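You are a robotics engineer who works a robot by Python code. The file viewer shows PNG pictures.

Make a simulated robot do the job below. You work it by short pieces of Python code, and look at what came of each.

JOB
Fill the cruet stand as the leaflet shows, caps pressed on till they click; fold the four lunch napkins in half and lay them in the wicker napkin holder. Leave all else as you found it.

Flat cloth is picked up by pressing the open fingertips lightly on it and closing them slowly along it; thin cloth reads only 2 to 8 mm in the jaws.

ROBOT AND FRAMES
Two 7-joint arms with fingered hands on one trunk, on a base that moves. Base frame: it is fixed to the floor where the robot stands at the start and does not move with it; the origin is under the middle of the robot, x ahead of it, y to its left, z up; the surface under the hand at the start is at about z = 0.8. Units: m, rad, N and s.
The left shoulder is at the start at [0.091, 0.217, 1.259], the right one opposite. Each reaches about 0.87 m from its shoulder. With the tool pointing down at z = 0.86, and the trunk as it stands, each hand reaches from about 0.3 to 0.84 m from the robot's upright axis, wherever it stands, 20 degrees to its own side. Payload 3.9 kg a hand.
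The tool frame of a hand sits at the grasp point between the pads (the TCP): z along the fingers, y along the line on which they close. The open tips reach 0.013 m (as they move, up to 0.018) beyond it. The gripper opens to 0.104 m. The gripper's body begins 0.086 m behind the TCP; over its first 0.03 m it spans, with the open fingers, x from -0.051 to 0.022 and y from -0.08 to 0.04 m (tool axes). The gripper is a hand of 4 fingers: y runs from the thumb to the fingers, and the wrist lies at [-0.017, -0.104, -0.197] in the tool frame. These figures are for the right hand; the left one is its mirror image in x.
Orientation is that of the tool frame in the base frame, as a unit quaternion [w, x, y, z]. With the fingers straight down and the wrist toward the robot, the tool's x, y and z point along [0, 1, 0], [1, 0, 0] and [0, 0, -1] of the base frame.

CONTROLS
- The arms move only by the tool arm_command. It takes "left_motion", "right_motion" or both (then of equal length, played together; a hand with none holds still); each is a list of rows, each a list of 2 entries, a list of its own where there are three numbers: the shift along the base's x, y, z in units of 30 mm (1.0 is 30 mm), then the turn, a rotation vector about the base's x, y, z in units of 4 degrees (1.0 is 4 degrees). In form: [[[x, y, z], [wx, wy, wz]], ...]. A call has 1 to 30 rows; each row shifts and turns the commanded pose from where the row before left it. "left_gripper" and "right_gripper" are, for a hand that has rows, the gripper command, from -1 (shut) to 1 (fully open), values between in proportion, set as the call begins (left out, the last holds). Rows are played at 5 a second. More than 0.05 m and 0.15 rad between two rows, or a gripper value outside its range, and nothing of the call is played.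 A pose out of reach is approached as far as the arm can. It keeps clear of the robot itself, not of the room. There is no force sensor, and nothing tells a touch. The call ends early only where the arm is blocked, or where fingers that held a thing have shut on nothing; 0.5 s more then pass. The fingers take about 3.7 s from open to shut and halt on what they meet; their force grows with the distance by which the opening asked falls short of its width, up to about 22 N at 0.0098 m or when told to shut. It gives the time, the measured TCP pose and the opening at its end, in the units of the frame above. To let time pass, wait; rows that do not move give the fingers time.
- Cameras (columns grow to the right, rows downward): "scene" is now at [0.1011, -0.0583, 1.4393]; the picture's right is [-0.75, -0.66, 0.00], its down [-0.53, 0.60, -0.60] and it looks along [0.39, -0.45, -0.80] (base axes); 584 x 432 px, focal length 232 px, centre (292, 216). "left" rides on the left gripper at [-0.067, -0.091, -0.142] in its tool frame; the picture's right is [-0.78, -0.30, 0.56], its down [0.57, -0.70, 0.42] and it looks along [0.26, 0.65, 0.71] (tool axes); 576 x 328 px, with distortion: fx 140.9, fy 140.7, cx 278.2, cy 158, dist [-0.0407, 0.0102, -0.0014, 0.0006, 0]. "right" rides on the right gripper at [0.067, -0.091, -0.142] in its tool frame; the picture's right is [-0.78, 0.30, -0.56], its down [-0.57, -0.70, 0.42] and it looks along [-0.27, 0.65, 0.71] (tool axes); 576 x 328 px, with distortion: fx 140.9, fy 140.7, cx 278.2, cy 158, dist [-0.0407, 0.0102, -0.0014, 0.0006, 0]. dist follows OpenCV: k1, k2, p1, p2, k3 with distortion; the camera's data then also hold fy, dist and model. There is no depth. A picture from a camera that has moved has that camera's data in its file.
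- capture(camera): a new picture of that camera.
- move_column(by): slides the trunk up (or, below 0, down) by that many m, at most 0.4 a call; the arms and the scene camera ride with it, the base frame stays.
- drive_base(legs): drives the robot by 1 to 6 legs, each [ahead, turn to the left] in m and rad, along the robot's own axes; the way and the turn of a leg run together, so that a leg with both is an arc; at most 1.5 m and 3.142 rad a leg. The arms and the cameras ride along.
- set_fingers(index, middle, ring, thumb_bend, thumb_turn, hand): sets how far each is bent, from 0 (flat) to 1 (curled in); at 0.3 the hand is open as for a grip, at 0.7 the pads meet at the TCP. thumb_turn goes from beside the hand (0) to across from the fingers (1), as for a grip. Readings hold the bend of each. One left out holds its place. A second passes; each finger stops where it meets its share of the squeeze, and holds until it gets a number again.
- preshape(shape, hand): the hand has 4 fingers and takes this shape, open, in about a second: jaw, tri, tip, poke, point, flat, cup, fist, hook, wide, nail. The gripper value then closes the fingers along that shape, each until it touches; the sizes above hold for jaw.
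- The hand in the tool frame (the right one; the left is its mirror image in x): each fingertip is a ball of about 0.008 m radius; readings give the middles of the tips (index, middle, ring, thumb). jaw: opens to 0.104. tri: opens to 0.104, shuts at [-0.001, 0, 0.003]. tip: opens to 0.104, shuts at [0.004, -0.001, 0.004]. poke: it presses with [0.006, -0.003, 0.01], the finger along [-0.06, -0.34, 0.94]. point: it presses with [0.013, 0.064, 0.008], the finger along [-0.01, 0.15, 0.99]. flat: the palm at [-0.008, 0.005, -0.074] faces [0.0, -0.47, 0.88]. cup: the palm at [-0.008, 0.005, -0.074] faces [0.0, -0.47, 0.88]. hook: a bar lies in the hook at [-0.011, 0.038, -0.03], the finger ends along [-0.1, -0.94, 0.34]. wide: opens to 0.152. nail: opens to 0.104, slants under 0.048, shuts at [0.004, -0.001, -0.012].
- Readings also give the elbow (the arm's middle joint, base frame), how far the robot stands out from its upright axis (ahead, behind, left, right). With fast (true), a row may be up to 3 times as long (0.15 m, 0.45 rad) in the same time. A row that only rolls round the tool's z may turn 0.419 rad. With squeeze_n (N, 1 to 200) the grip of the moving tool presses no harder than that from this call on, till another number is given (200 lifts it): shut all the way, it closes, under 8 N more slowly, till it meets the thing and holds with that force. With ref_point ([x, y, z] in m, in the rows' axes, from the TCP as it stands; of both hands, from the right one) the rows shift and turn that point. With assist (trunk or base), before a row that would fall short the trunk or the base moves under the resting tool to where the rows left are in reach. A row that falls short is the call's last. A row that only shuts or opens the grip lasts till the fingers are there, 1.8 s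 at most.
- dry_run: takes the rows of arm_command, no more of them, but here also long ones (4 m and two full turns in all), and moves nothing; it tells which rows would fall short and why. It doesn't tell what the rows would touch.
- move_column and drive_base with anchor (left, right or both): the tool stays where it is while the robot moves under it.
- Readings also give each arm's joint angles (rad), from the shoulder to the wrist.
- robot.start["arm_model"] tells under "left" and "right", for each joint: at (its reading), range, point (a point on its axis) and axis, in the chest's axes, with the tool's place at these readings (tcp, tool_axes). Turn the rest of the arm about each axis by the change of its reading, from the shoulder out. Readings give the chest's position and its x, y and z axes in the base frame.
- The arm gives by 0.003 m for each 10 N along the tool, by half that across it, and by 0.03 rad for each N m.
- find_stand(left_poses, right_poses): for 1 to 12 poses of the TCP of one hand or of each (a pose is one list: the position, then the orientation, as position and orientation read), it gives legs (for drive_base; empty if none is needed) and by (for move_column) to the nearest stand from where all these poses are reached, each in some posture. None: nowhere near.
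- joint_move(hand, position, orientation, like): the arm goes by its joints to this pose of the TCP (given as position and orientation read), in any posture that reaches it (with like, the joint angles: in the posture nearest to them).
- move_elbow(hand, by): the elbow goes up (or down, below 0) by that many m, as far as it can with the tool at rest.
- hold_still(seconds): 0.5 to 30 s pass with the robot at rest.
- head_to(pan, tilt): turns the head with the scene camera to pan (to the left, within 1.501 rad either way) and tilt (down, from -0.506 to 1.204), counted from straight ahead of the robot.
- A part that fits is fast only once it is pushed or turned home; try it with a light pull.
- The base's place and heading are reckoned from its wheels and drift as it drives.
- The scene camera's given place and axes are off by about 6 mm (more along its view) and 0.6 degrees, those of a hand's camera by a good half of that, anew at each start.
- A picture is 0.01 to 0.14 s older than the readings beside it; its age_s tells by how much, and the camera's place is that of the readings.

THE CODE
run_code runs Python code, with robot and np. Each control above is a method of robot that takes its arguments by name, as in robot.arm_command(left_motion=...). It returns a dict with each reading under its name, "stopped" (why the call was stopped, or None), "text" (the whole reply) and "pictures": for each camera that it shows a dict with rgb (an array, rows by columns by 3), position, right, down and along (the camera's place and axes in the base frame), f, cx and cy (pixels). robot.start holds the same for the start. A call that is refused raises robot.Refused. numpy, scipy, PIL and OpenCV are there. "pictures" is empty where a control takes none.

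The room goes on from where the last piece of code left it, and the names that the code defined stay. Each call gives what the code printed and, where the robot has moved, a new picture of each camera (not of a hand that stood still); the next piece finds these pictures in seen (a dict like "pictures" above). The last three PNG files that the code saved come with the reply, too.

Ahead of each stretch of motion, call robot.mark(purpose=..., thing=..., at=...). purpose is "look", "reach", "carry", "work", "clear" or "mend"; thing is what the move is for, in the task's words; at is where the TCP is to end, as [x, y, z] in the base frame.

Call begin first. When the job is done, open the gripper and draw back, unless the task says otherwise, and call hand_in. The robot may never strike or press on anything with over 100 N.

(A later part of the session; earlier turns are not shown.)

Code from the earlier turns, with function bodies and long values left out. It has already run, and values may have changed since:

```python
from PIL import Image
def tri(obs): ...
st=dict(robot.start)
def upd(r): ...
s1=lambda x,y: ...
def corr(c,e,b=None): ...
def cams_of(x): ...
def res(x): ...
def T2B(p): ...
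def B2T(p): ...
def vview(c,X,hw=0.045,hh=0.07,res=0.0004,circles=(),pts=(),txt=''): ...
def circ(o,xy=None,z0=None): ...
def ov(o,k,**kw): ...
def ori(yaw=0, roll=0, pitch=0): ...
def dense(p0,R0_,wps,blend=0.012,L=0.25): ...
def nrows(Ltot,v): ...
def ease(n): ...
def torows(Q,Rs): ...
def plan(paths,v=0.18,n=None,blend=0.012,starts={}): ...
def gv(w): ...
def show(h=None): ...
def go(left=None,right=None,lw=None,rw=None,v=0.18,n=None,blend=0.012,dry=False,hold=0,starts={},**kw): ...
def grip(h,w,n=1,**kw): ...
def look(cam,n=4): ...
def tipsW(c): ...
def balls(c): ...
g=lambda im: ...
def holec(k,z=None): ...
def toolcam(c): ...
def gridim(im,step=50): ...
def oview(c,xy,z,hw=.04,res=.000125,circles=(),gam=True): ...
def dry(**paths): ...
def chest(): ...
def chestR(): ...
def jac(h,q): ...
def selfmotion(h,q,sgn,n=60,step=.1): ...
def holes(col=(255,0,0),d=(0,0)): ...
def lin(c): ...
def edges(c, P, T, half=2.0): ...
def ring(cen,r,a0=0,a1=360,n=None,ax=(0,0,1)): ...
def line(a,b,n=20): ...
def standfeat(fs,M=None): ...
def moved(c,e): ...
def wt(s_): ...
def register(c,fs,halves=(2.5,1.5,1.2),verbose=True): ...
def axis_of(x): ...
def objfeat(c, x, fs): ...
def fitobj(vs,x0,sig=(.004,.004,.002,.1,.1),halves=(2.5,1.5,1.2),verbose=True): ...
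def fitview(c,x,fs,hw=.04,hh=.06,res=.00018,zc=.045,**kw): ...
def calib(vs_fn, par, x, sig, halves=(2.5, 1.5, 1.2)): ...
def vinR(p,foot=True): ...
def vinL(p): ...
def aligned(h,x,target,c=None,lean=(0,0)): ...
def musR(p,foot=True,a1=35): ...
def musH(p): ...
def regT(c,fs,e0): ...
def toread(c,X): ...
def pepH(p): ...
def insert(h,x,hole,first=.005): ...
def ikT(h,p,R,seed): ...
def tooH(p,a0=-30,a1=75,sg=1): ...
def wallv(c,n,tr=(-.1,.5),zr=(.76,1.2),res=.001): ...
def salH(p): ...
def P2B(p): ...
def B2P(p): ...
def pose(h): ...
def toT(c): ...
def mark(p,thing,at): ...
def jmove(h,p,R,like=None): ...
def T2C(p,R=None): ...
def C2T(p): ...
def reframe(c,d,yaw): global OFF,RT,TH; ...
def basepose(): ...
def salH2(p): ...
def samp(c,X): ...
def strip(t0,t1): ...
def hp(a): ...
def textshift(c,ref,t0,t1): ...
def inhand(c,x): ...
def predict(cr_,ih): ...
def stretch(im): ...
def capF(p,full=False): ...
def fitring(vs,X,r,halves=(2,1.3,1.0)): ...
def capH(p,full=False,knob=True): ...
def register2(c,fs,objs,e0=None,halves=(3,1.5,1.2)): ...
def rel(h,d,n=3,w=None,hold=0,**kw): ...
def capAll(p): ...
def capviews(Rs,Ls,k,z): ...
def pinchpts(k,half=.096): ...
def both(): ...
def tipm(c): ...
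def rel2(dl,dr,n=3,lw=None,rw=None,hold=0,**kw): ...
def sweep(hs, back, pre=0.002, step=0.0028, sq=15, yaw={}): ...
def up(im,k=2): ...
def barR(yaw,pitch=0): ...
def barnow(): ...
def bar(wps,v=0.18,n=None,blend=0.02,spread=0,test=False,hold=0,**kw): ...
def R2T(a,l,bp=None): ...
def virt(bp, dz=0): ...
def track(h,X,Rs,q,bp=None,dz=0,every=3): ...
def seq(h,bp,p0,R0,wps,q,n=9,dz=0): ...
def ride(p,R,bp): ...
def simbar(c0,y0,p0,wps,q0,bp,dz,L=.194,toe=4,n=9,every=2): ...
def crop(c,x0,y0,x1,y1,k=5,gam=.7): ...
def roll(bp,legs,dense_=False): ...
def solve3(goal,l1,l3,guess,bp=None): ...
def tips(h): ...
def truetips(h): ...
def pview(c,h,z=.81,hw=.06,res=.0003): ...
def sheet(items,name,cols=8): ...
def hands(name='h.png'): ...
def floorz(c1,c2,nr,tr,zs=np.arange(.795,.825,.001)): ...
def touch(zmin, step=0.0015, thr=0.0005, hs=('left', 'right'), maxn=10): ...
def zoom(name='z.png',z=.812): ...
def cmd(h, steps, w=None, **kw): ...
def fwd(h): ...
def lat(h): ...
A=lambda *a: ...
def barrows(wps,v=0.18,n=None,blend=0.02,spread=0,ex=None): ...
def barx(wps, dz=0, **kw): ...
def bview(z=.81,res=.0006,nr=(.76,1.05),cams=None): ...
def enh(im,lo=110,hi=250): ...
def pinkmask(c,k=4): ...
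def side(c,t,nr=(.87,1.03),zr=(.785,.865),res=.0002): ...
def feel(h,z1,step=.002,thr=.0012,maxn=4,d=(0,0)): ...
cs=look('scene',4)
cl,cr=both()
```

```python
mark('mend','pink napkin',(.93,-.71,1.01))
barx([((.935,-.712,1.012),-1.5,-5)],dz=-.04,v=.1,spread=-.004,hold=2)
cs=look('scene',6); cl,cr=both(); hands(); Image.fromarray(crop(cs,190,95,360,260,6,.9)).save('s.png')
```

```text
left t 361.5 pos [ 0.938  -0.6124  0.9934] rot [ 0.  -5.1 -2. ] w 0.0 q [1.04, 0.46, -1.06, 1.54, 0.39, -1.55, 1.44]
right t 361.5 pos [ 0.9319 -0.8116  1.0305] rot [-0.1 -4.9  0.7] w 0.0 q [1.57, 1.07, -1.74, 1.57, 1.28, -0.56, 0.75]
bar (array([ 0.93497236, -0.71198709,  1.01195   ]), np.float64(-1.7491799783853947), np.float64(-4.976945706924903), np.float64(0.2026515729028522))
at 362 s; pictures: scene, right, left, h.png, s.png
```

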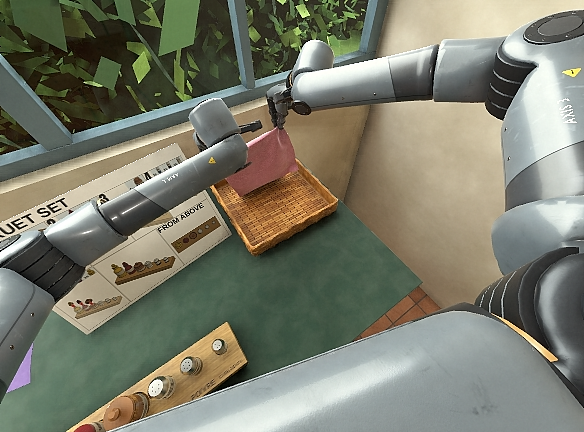

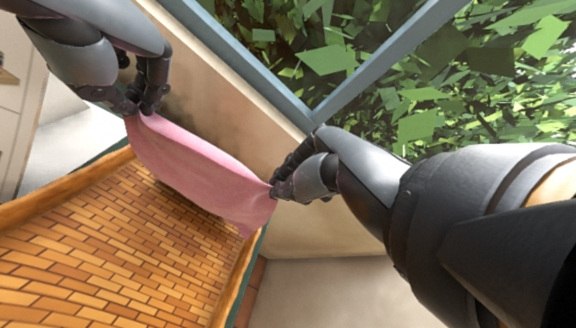

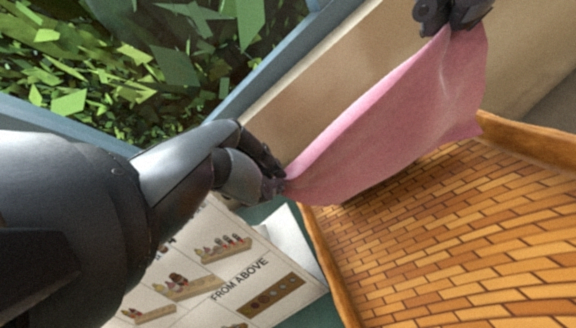

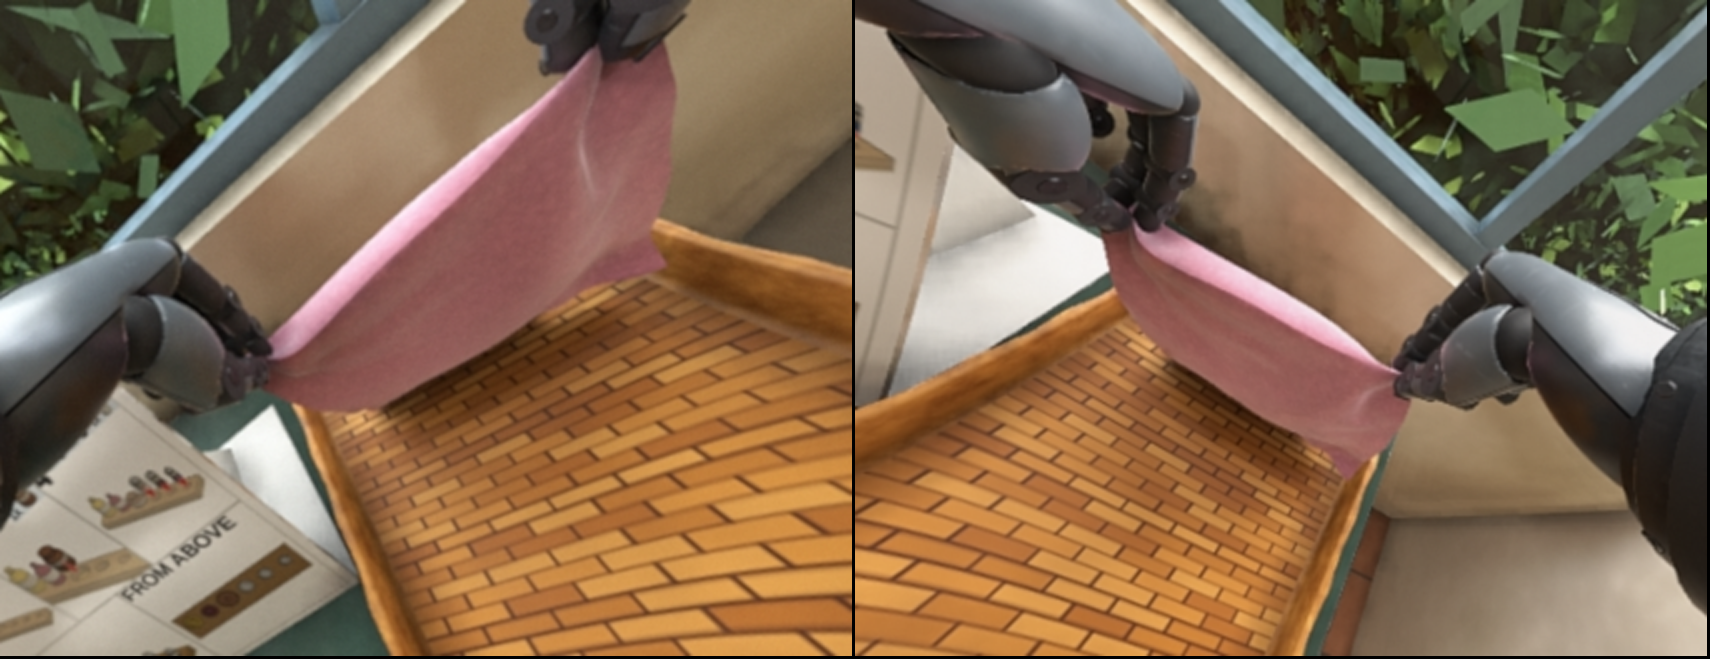

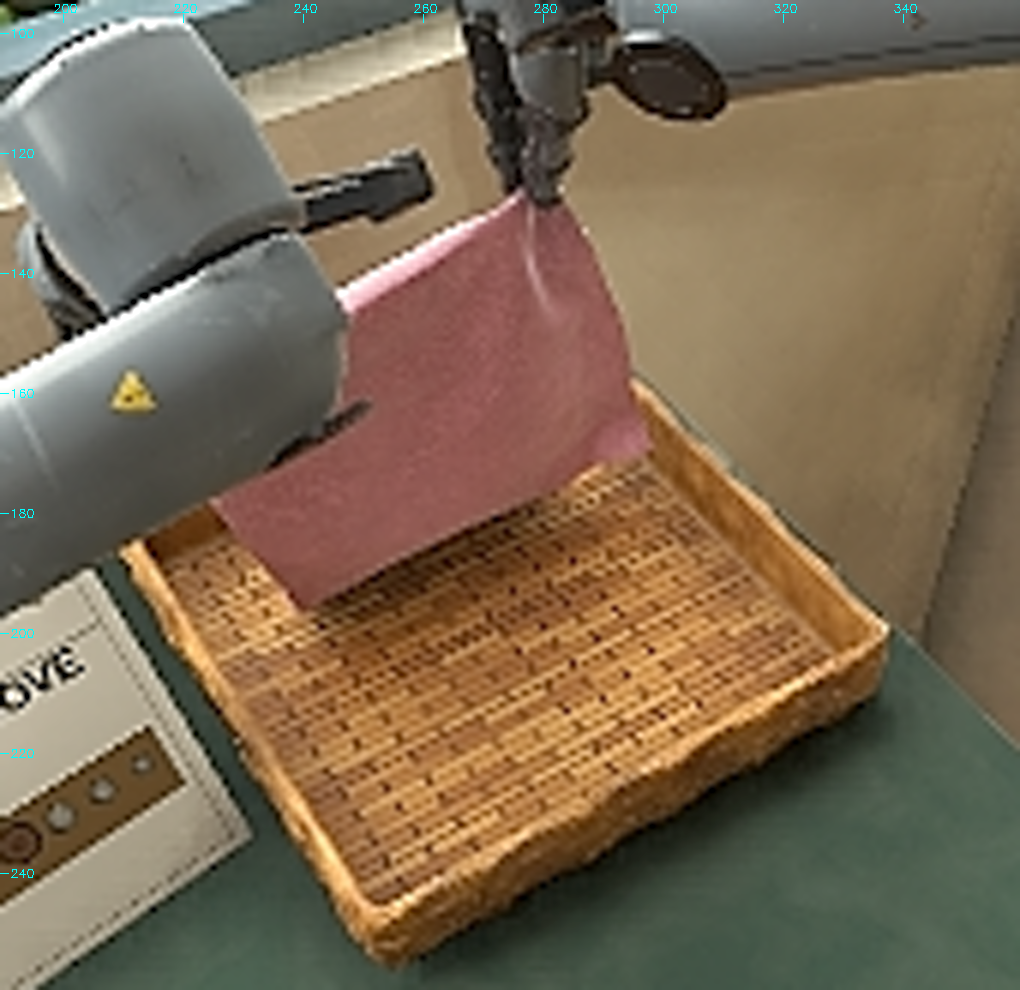

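```python
mark('work','pink napkin',(.89,-.72,.905))
barx([((.91,-.715,1.055),-1.5,-5),((.80,-.716,1.055),-1.5,-5),((.778,-.716,1.04),-1.5,-5)],dz=.042,v=.1,spread=.004,hold=3)
cs=look('scene',6); cl,cr=both(); hands('h0.png')
bar([((.782,-.716,1.02),-1.5,-5),((.89,-.72,.905),-1.5,-8)],v=.09,blend=.006,hold=1)
cs=look('scene',6); cl,cr=both(); hands(); bview(.807,nr=(.70,.98))
```

```text
left t 364.7 pos [ 0.7803 -0.6149  1.0426] rot [-0.  -5.2 -1.5] w 0.0 q [0.99, 0.41, -1.08, 1.99, 0.35, -1.99, 1.64]
right t 364.7 pos [ 0.7753 -0.8175  1.0377] rot [ 0.  -4.9  0.7] w 0.0 q [1.52, 1.59, -1.77, 2.19, 0.97, -0.58, 0.95]
bar (array([ 0.77779276, -0.71620103,  1.04015   ]), np.float64(-1.3981251987758088), np.float64(-5.054484441816448), np.float64(0.20277637929502532))
left t 368.9 pos [ 0.8922 -0.6187  0.9076] rot [ 0.1 -8.1 -1.8] w 0.0 q [0.94, 0.44, -1.24, 1.56, 0.23, -1.49, 1.64]
right t 368.9 pos [ 0.8866 -0.8222  0.9023] rot [-0.2 -7.6  0.8] w 0.0 q [1.24, 1.09, -1.72, 1.6, 0.65, -0.38, 1.16]
bar (array([ 0.88939871, -0.72046082,  0.90495   ]), np.float64(-1.5749148327280549), np.float64(-7.829166619666222), np.float64(0.2036676459332706))
at 369 s; pictures: scene, right, left, h0.png, h.png, o.png
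```

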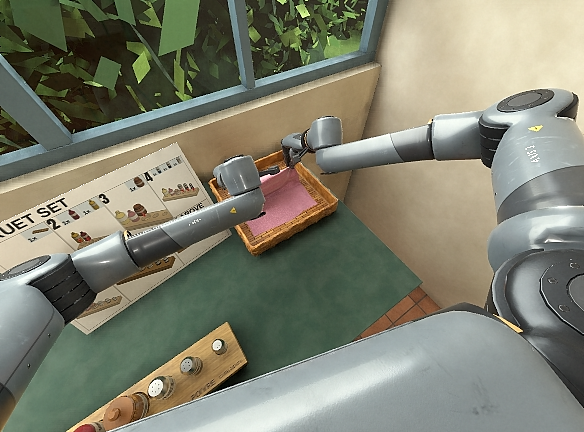

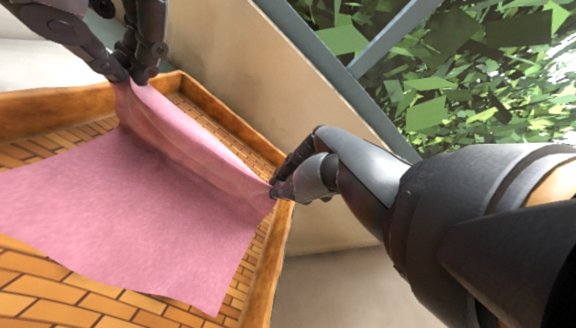

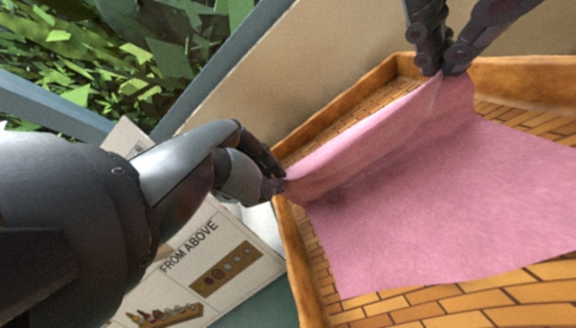

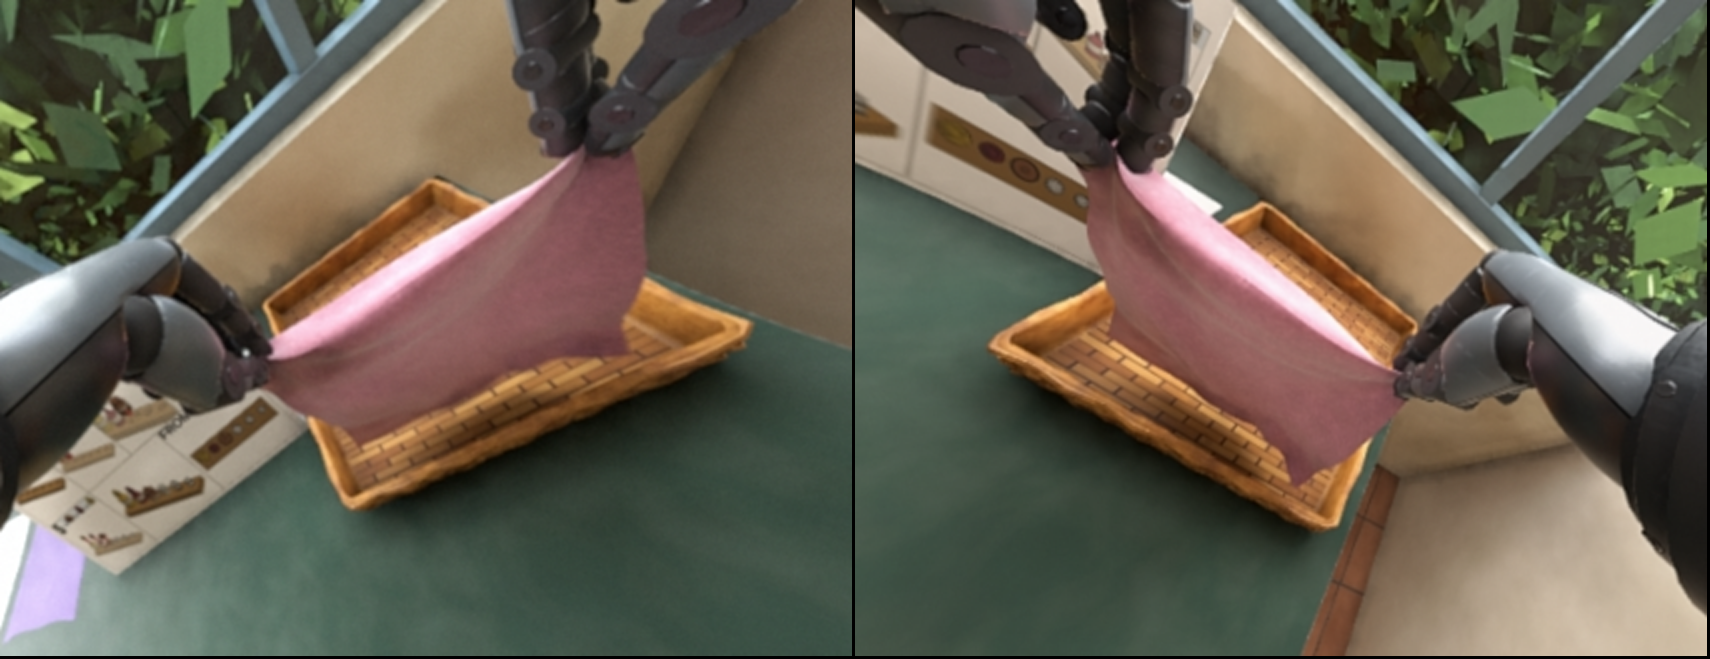

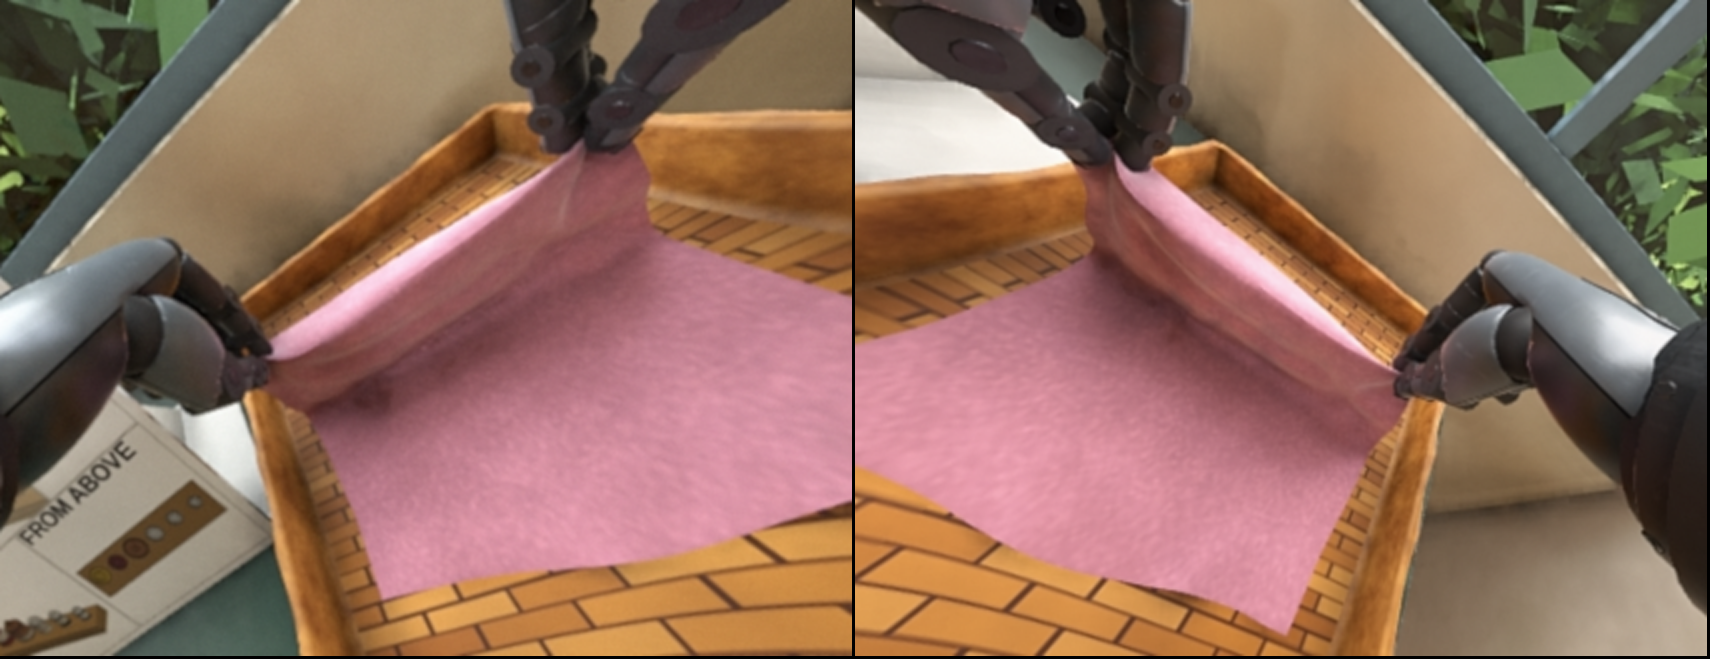

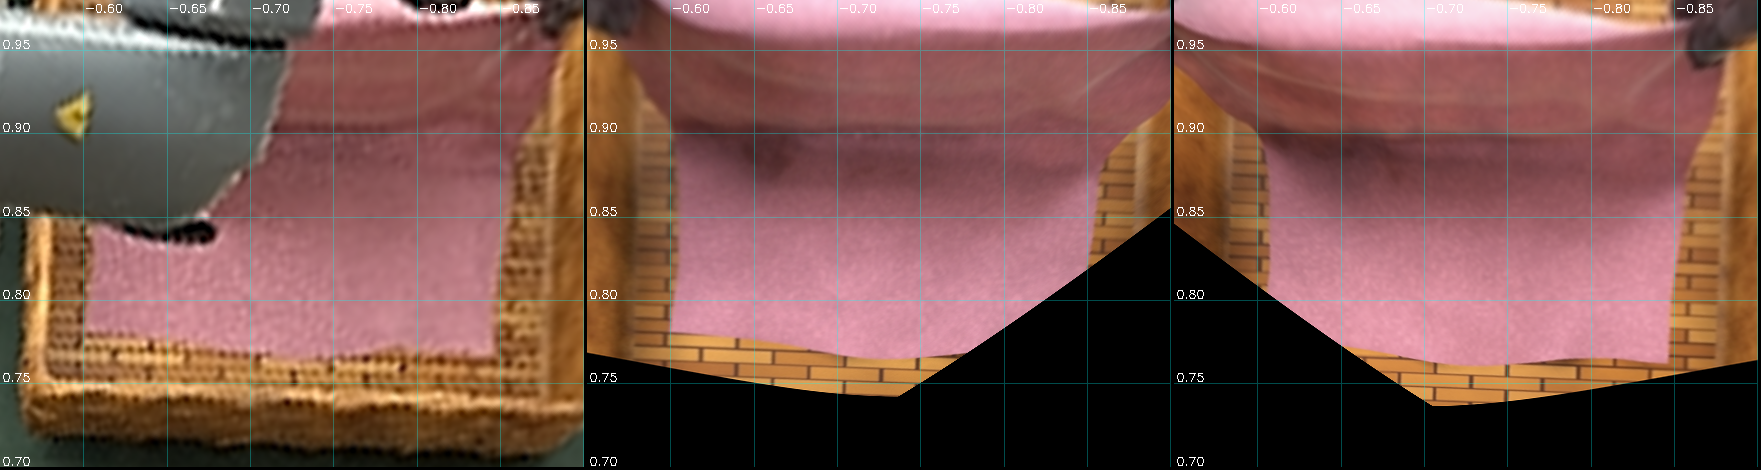

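```python
mark('work','pink napkin',(.802,-.722,.835))
bar([((.855,-.721,.893),-3,-8),((.822,-.722,.865),-5,-7),((.803,-.722,.836),-5.5,-6)],v=.07,blend=.008,hold=1)
cs=look('scene',6); cl,cr=both(); hands(); bview(.809,nr=(.70,.98))
```

```text
left t 371.7 pos [ 0.8129 -0.6209  0.8383] rot [-0.2 -6.6 -5.5] w 0.0 q [0.81, 0.4, -1.37, 1.62, 0.1, -1.48, 1.73]
right t 371.7 pos [ 0.7932 -0.8228  0.8341] rot [-0.1 -6.1 -3. ] w 0.0 q [0.9, 1.22, -1.57, 1.76, 0.23, -0.44, 1.42]
bar (array([ 0.8030477 , -0.72182959,  0.8362    ]), np.float64(-5.580160939332936), np.float64(-6.352290123179066), np.float64(0.20293186048523768))
at 372 s; pictures: scene, right, left, h.png, o.png
```

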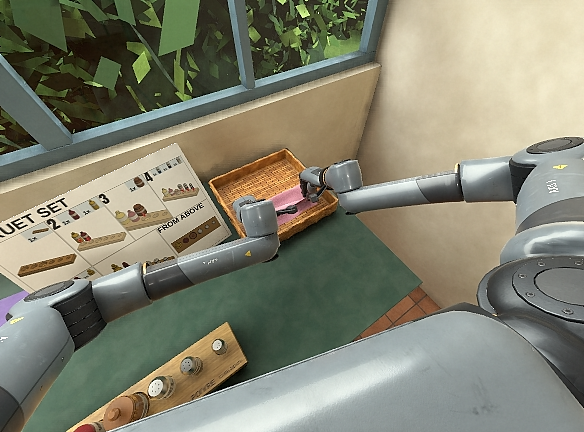

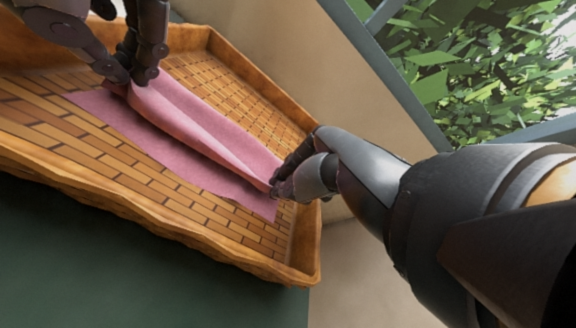

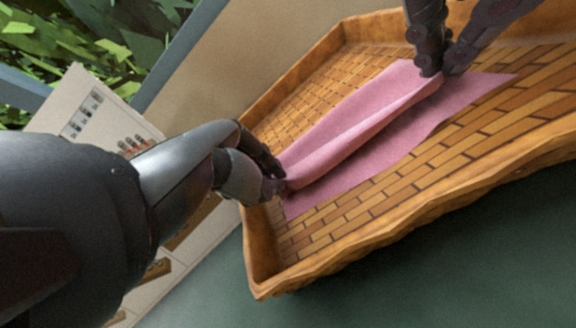

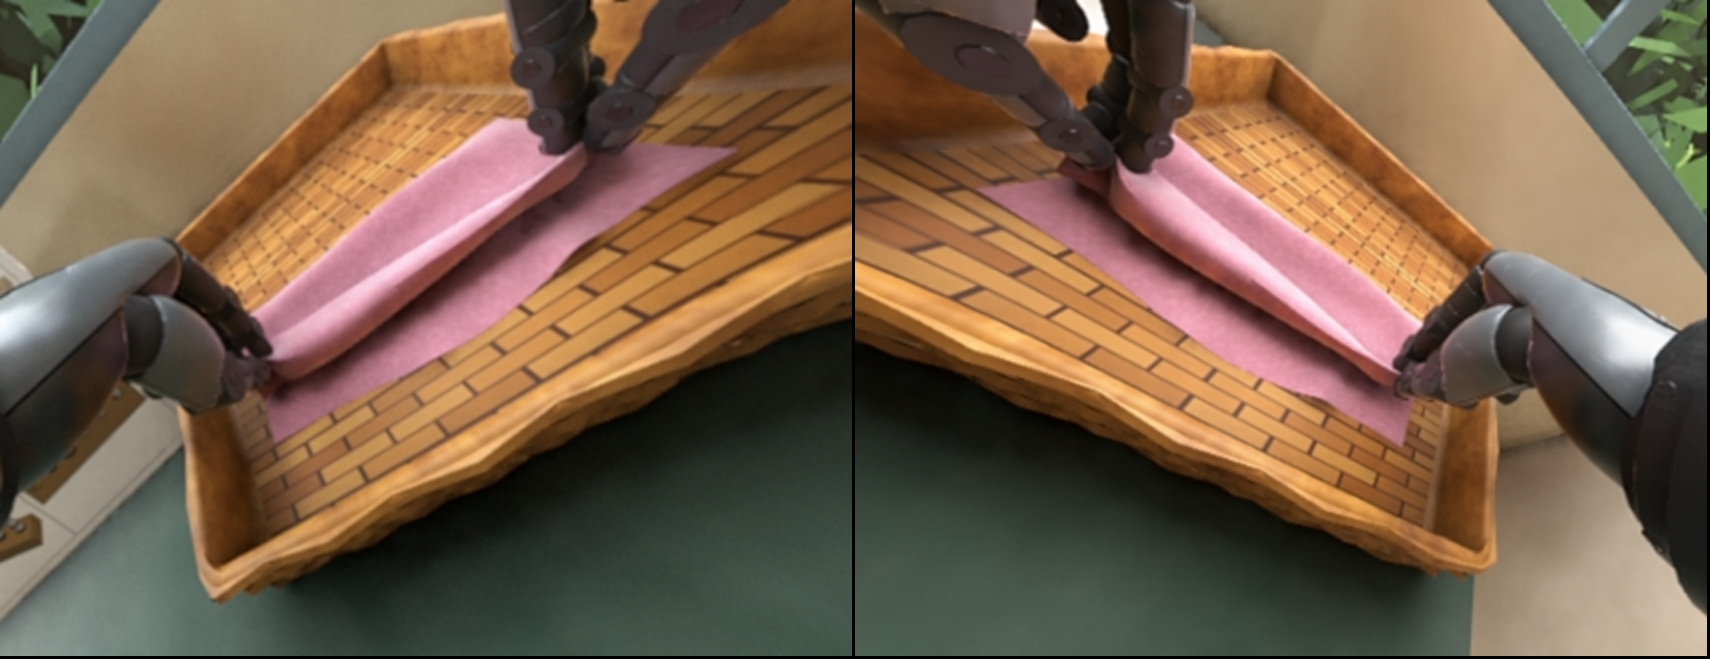

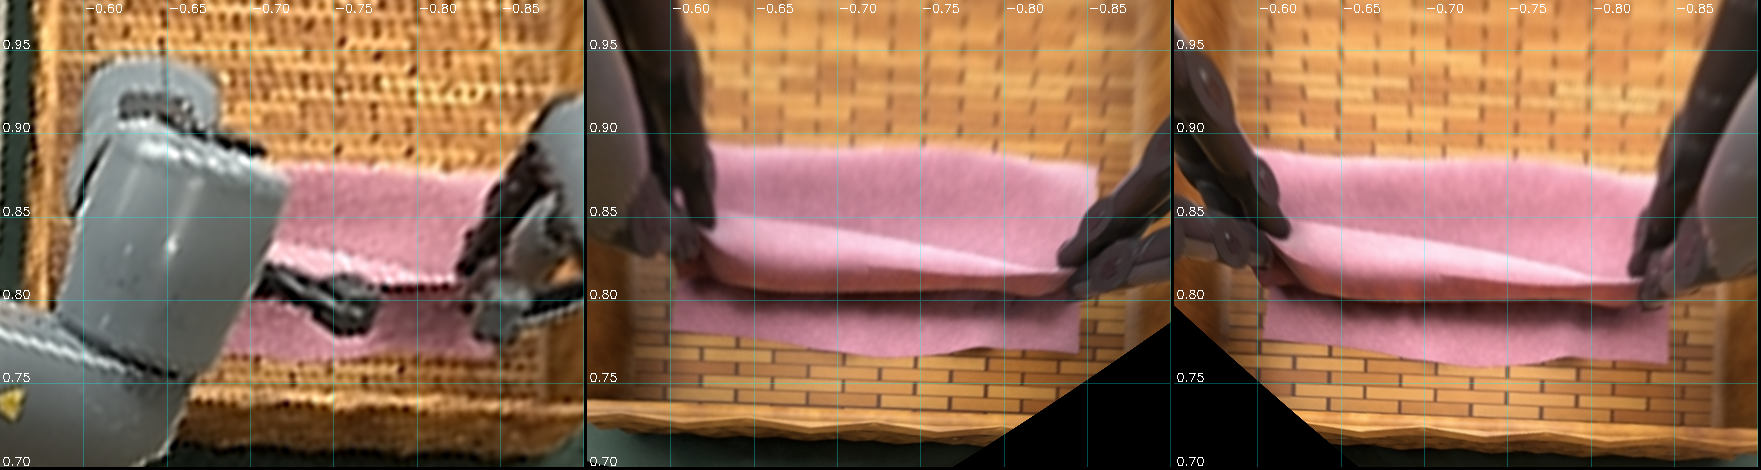

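```python
mark('clear','pink napkin',(.82,-.722,.92))
rel2([.012,0,.003],[.012,0,.003],n=7,lw=.048,rw=.048,hold=1); show()
cl,cr=both(); hands(); bview(.809,nr=(.70,.98),cams=(cl,cr))
```

```text
left t 374.3 pos [ 0.8257 -0.6206  0.8422] rot [-0.2 -6.6 -5.6] w 0.0464 q [0.82, 0.41, -1.35, 1.61, 0.12, -1.46, 1.71]
right t 374.3 pos [ 0.8055 -0.8229  0.8372] rot [-0.1 -6.1 -3. ] w 0.0472 q [0.93, 1.19, -1.58, 1.73, 0.27, -0.44, 1.39]
at 374 s; pictures: scene, right, left, h.png, o.png
```

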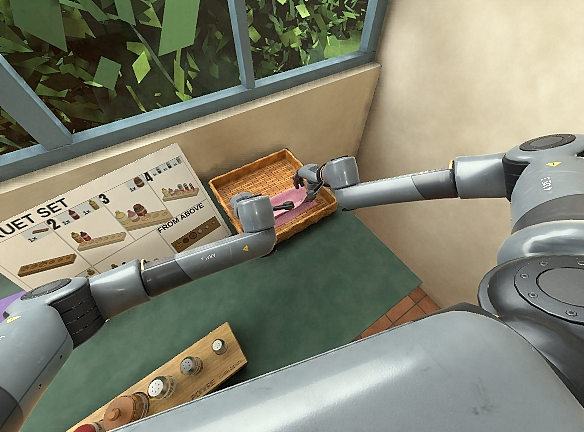

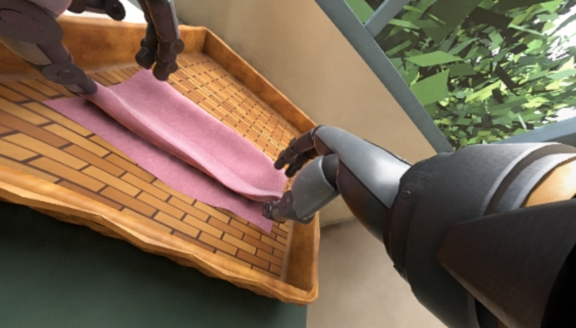

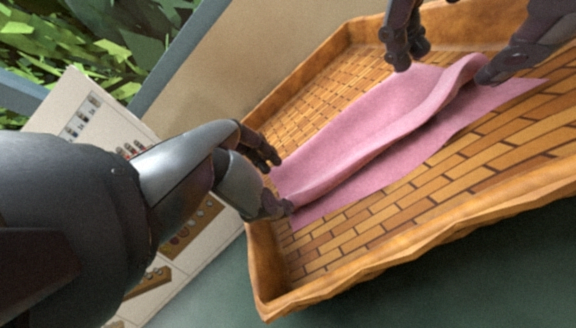

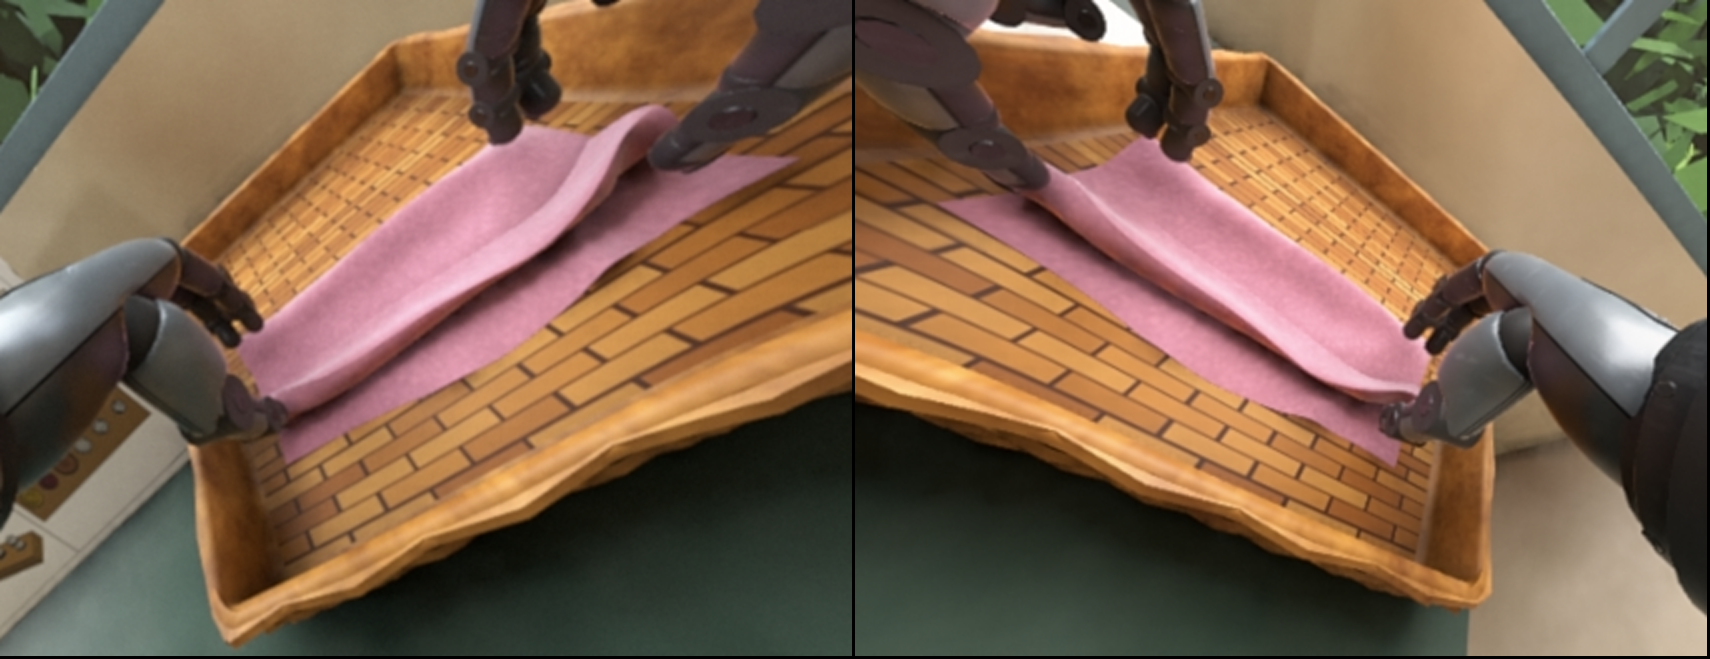

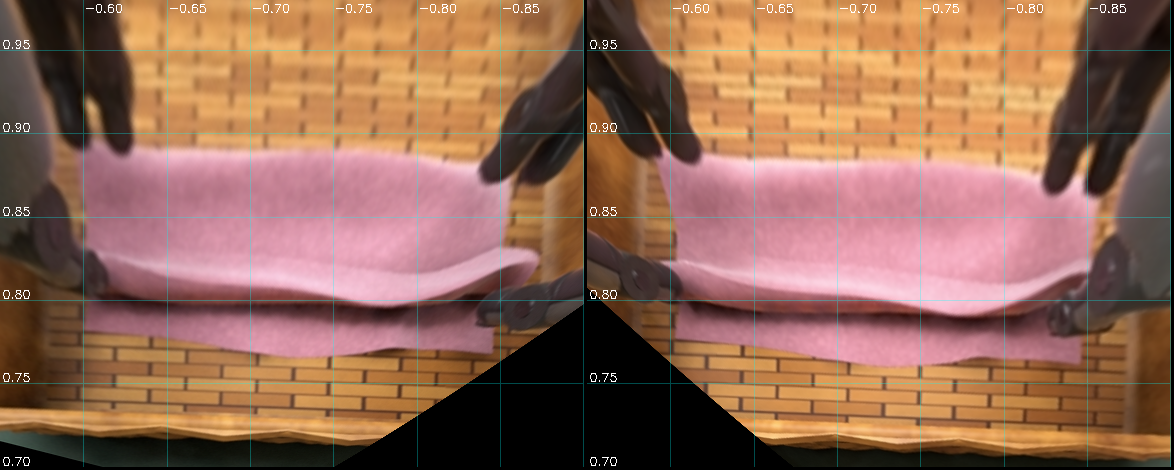

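```python
bar([((.808,-.722,.865),-5,-3),((.81,-.722,.90),-4,0)],v=.12,hold=1)
cs=look('scene',6); cl=look('left',8); cr=look('right',6); hands(); bview(.809,nr=(.70,.98))
```

```text
left t 375.7 pos [ 0.8165 -0.6213  0.9024] rot [ 0.  -0.2 -3.8] w 0.0464 q [0.88, 0.43, -1.23, 1.74, 0.31, -1.61, 1.64]
right t 375.7 pos [ 0.8024 -0.8237  0.8971] rot [ 0.1  0.3 -1.5] w 0.0472 q [1.27, 1.28, -1.79, 1.87, 0.73, -0.5, 1.14]
bar (array([ 0.8094319 , -0.72249625,  0.89975   ]), np.float64(-3.9742926856057212), np.float64(0.09668352505333232), np.float64(0.20292555285128575))
at 376 s; pictures: scene, right, left, h.png, o.png
```

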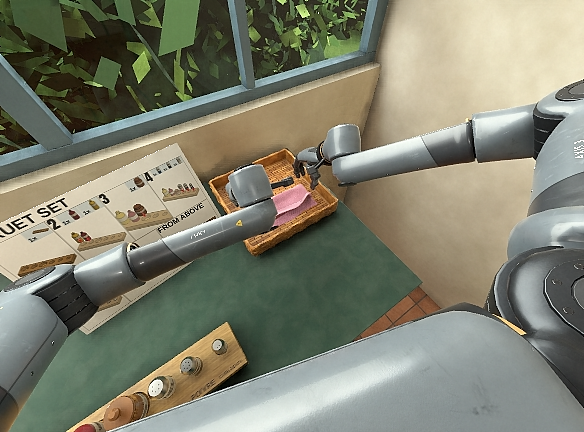

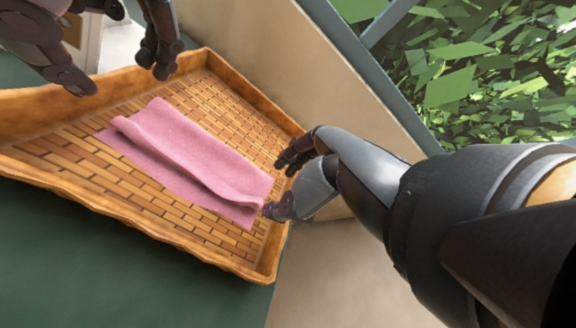

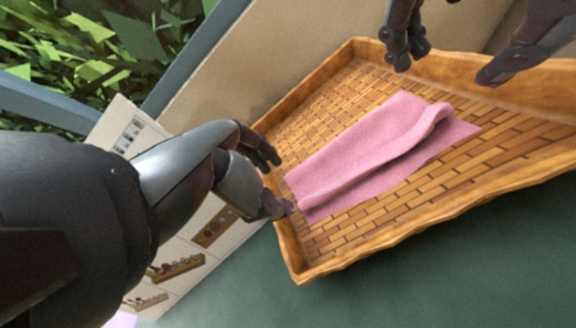

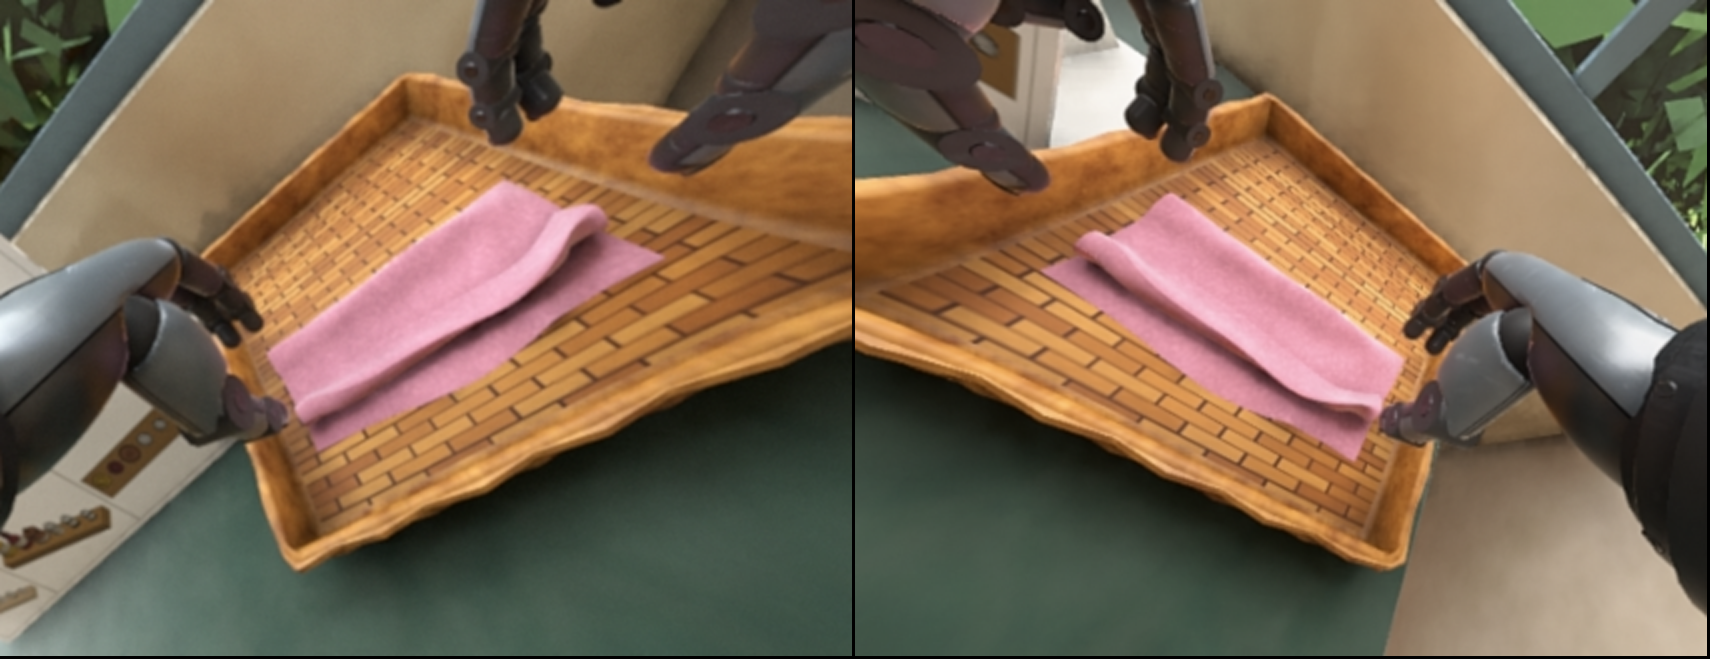

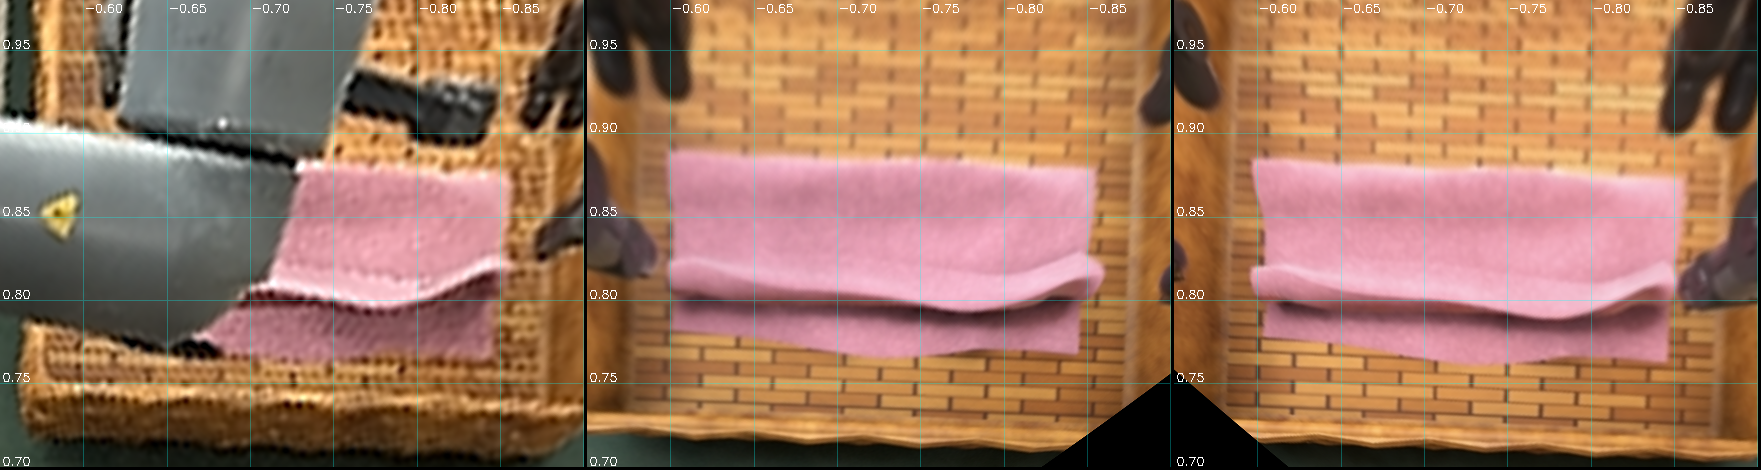

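```python
mark('work','pink napkin',(.74,-.722,.824))
for h in('right','left'):
    r=upd(robot.set_fingers(index=.58,middle=.58,ring=.95,thumb_turn=0,thumb_bend=.2,hand=h)); print(h,st[h+'_fingertips'],st[h+'_bend'],st['time'])
cl,cr=both(); hands()
```

```text
right [[0.0088, 0.0249, 0.0046], [-0.0111, 0.0248, 0.004], [-0.029, -0.0139, -0.0532], [0.0414, -0.0676, -0.0081]] [0.57, 0.57, 0.95, 0.3, 0.7] 377.0
left [[-0.0089, 0.0244, 0.0037], [0.0112, 0.0253, 0.0037], [0.0289, -0.0141, -0.0531], [-0.044, -0.0685, -0.009]] [0.57, 0.57, 0.95, 0.3, 0.69] 378.3
at 378 s; pictures: scene, right, left, h.png
```

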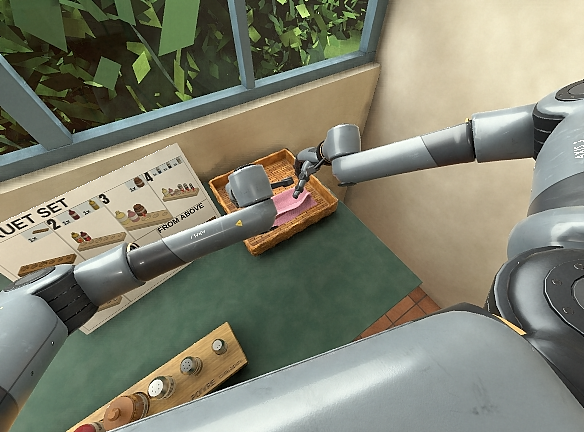

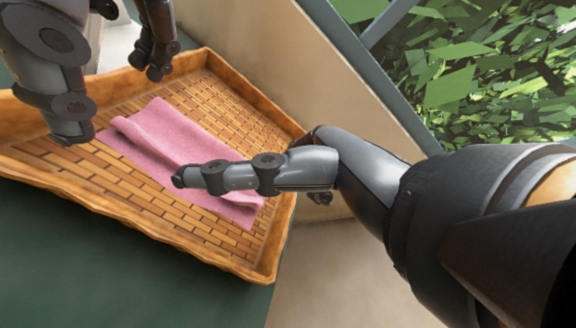

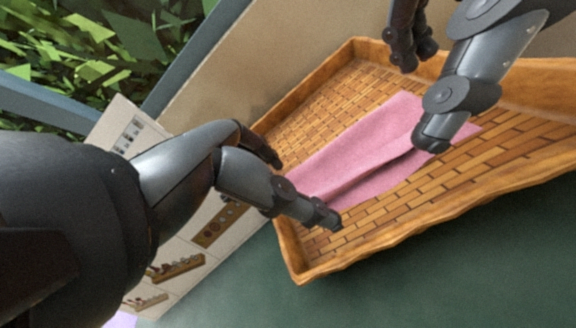

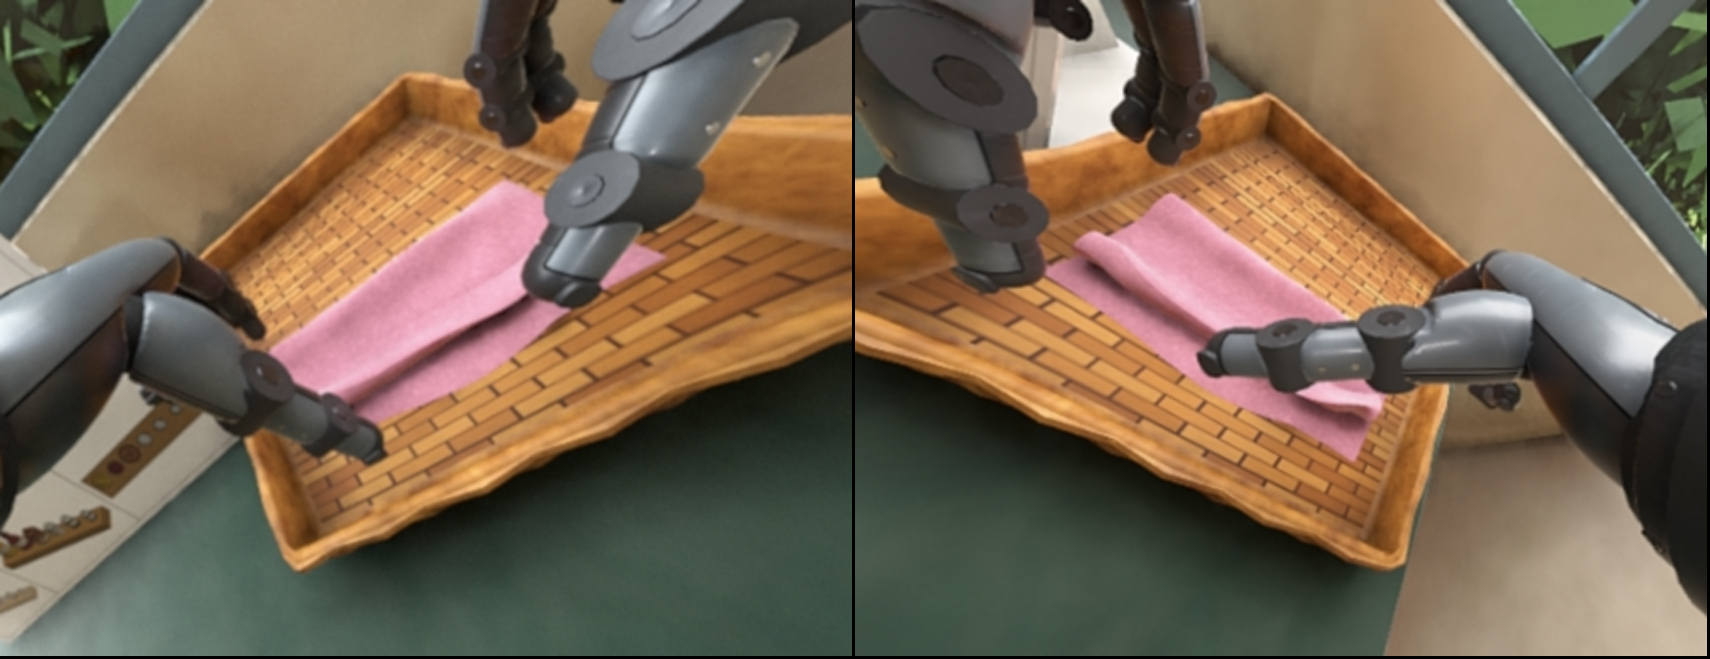

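```python
print(r['text'][:1800])
for h in('right','left'): print(h,st[h+'_fingertips'],st[h+'_bend'])
```

```text
time: 378.3
left_position: [0.5651, -0.8586, 0.9022]
left_orientation: [0.001, 0.835, 0.55, 0.001]
left_width: 0.0848
left_shape: fingers
left_bend: [0.57, 0.57, 0.95, 0.3, 0.69]
left_fingertips: [[-0.0089, 0.0244, 0.0037], [0.0112, 0.0253, 0.0037], [0.0289, -0.0141, -0.0531], [-0.044, -0.0685, -0.009]]
left_joint angles: [0.878, 0.429, -1.227, 1.735, 0.311, -1.613, 1.641]
left_elbow: [0.5699, -0.4661, 1.082]
right_position: [0.4846, -1.0449, 0.8971]
right_orientation: [-0.003, 0.824, 0.567, -0.001]
right_width: 0.1068
right_shape: fingers
right_bend: [0.57, 0.57, 0.95, 0.2, 0.35]
right_fingertips: [[0.0088, 0.0249, 0.0046], [-0.0111, 0.0248, 0.004], [-0.029, -0.0139, -0.0532], [0.0867, -0.0591, -0.0389]]
right_joint angles: [1.271, 1.281, -1.789, 1.871, 0.726, -0.496, 1.143]
right_elbow: [0.0749, -1.009, 1.264]
trunk travel left (down, up): [-0.694, 0.246]
robot x, y, heading: [0.1479, -0.4914, -0.672]
stands out: [0.68, 0.24, 0.34, 0.53]
chest position: [0.1475, -0.4919, 1.2418]
chest axes: [[0.784, -0.6208, -0.0002], [0.6208, 0.784, 0.0001], [0.0001, -0.0002, 1.0]]
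head pan, tilt: [-0.298, 0.948]
right [[0.0088, 0.0249, 0.0046], [-0.0111, 0.0248, 0.004], [-0.029, -0.0139, -0.0532], [0.0867, -0.0591, -0.0389]] [0.57, 0.57, 0.95, 0.2, 0.35]
left [[-0.0089, 0.0244, 0.0037], [0.0112, 0.0253, 0.0037], [0.0289, -0.0141, -0.0531], [-0.044, -0.0685, -0.009]] [0.57, 0.57, 0.95, 0.3, 0.69]
at 378 s; pictures: none, as the robot has not moved
```

```python
for h in('left','right'):
    r=upd(robot.set_fingers(thumb_turn=.1,thumb_bend=.6,hand=h))
for h in('right','left'): print(h,st[h+'_fingertips'],st[h+'_bend'])
cl,cr=both(); hands()
```

```text
right [[0.0088, 0.0249, 0.0046], [-0.0111, 0.0248, 0.004], [-0.029, -0.0139, -0.0532], [0.0935, -0.0042, -0.0544]] [0.57, 0.57, 0.95, 0.53, 0.1]
left [[-0.0089, 0.0244, 0.0037], [0.0112, 0.0253, 0.0037], [0.0289, -0.0141, -0.0531], [-0.0918, 0.0003, -0.0524]] [0.57, 0.57, 0.95, 0.61, 0.11]
at 381 s; pictures: scene, right, left, h.png
```

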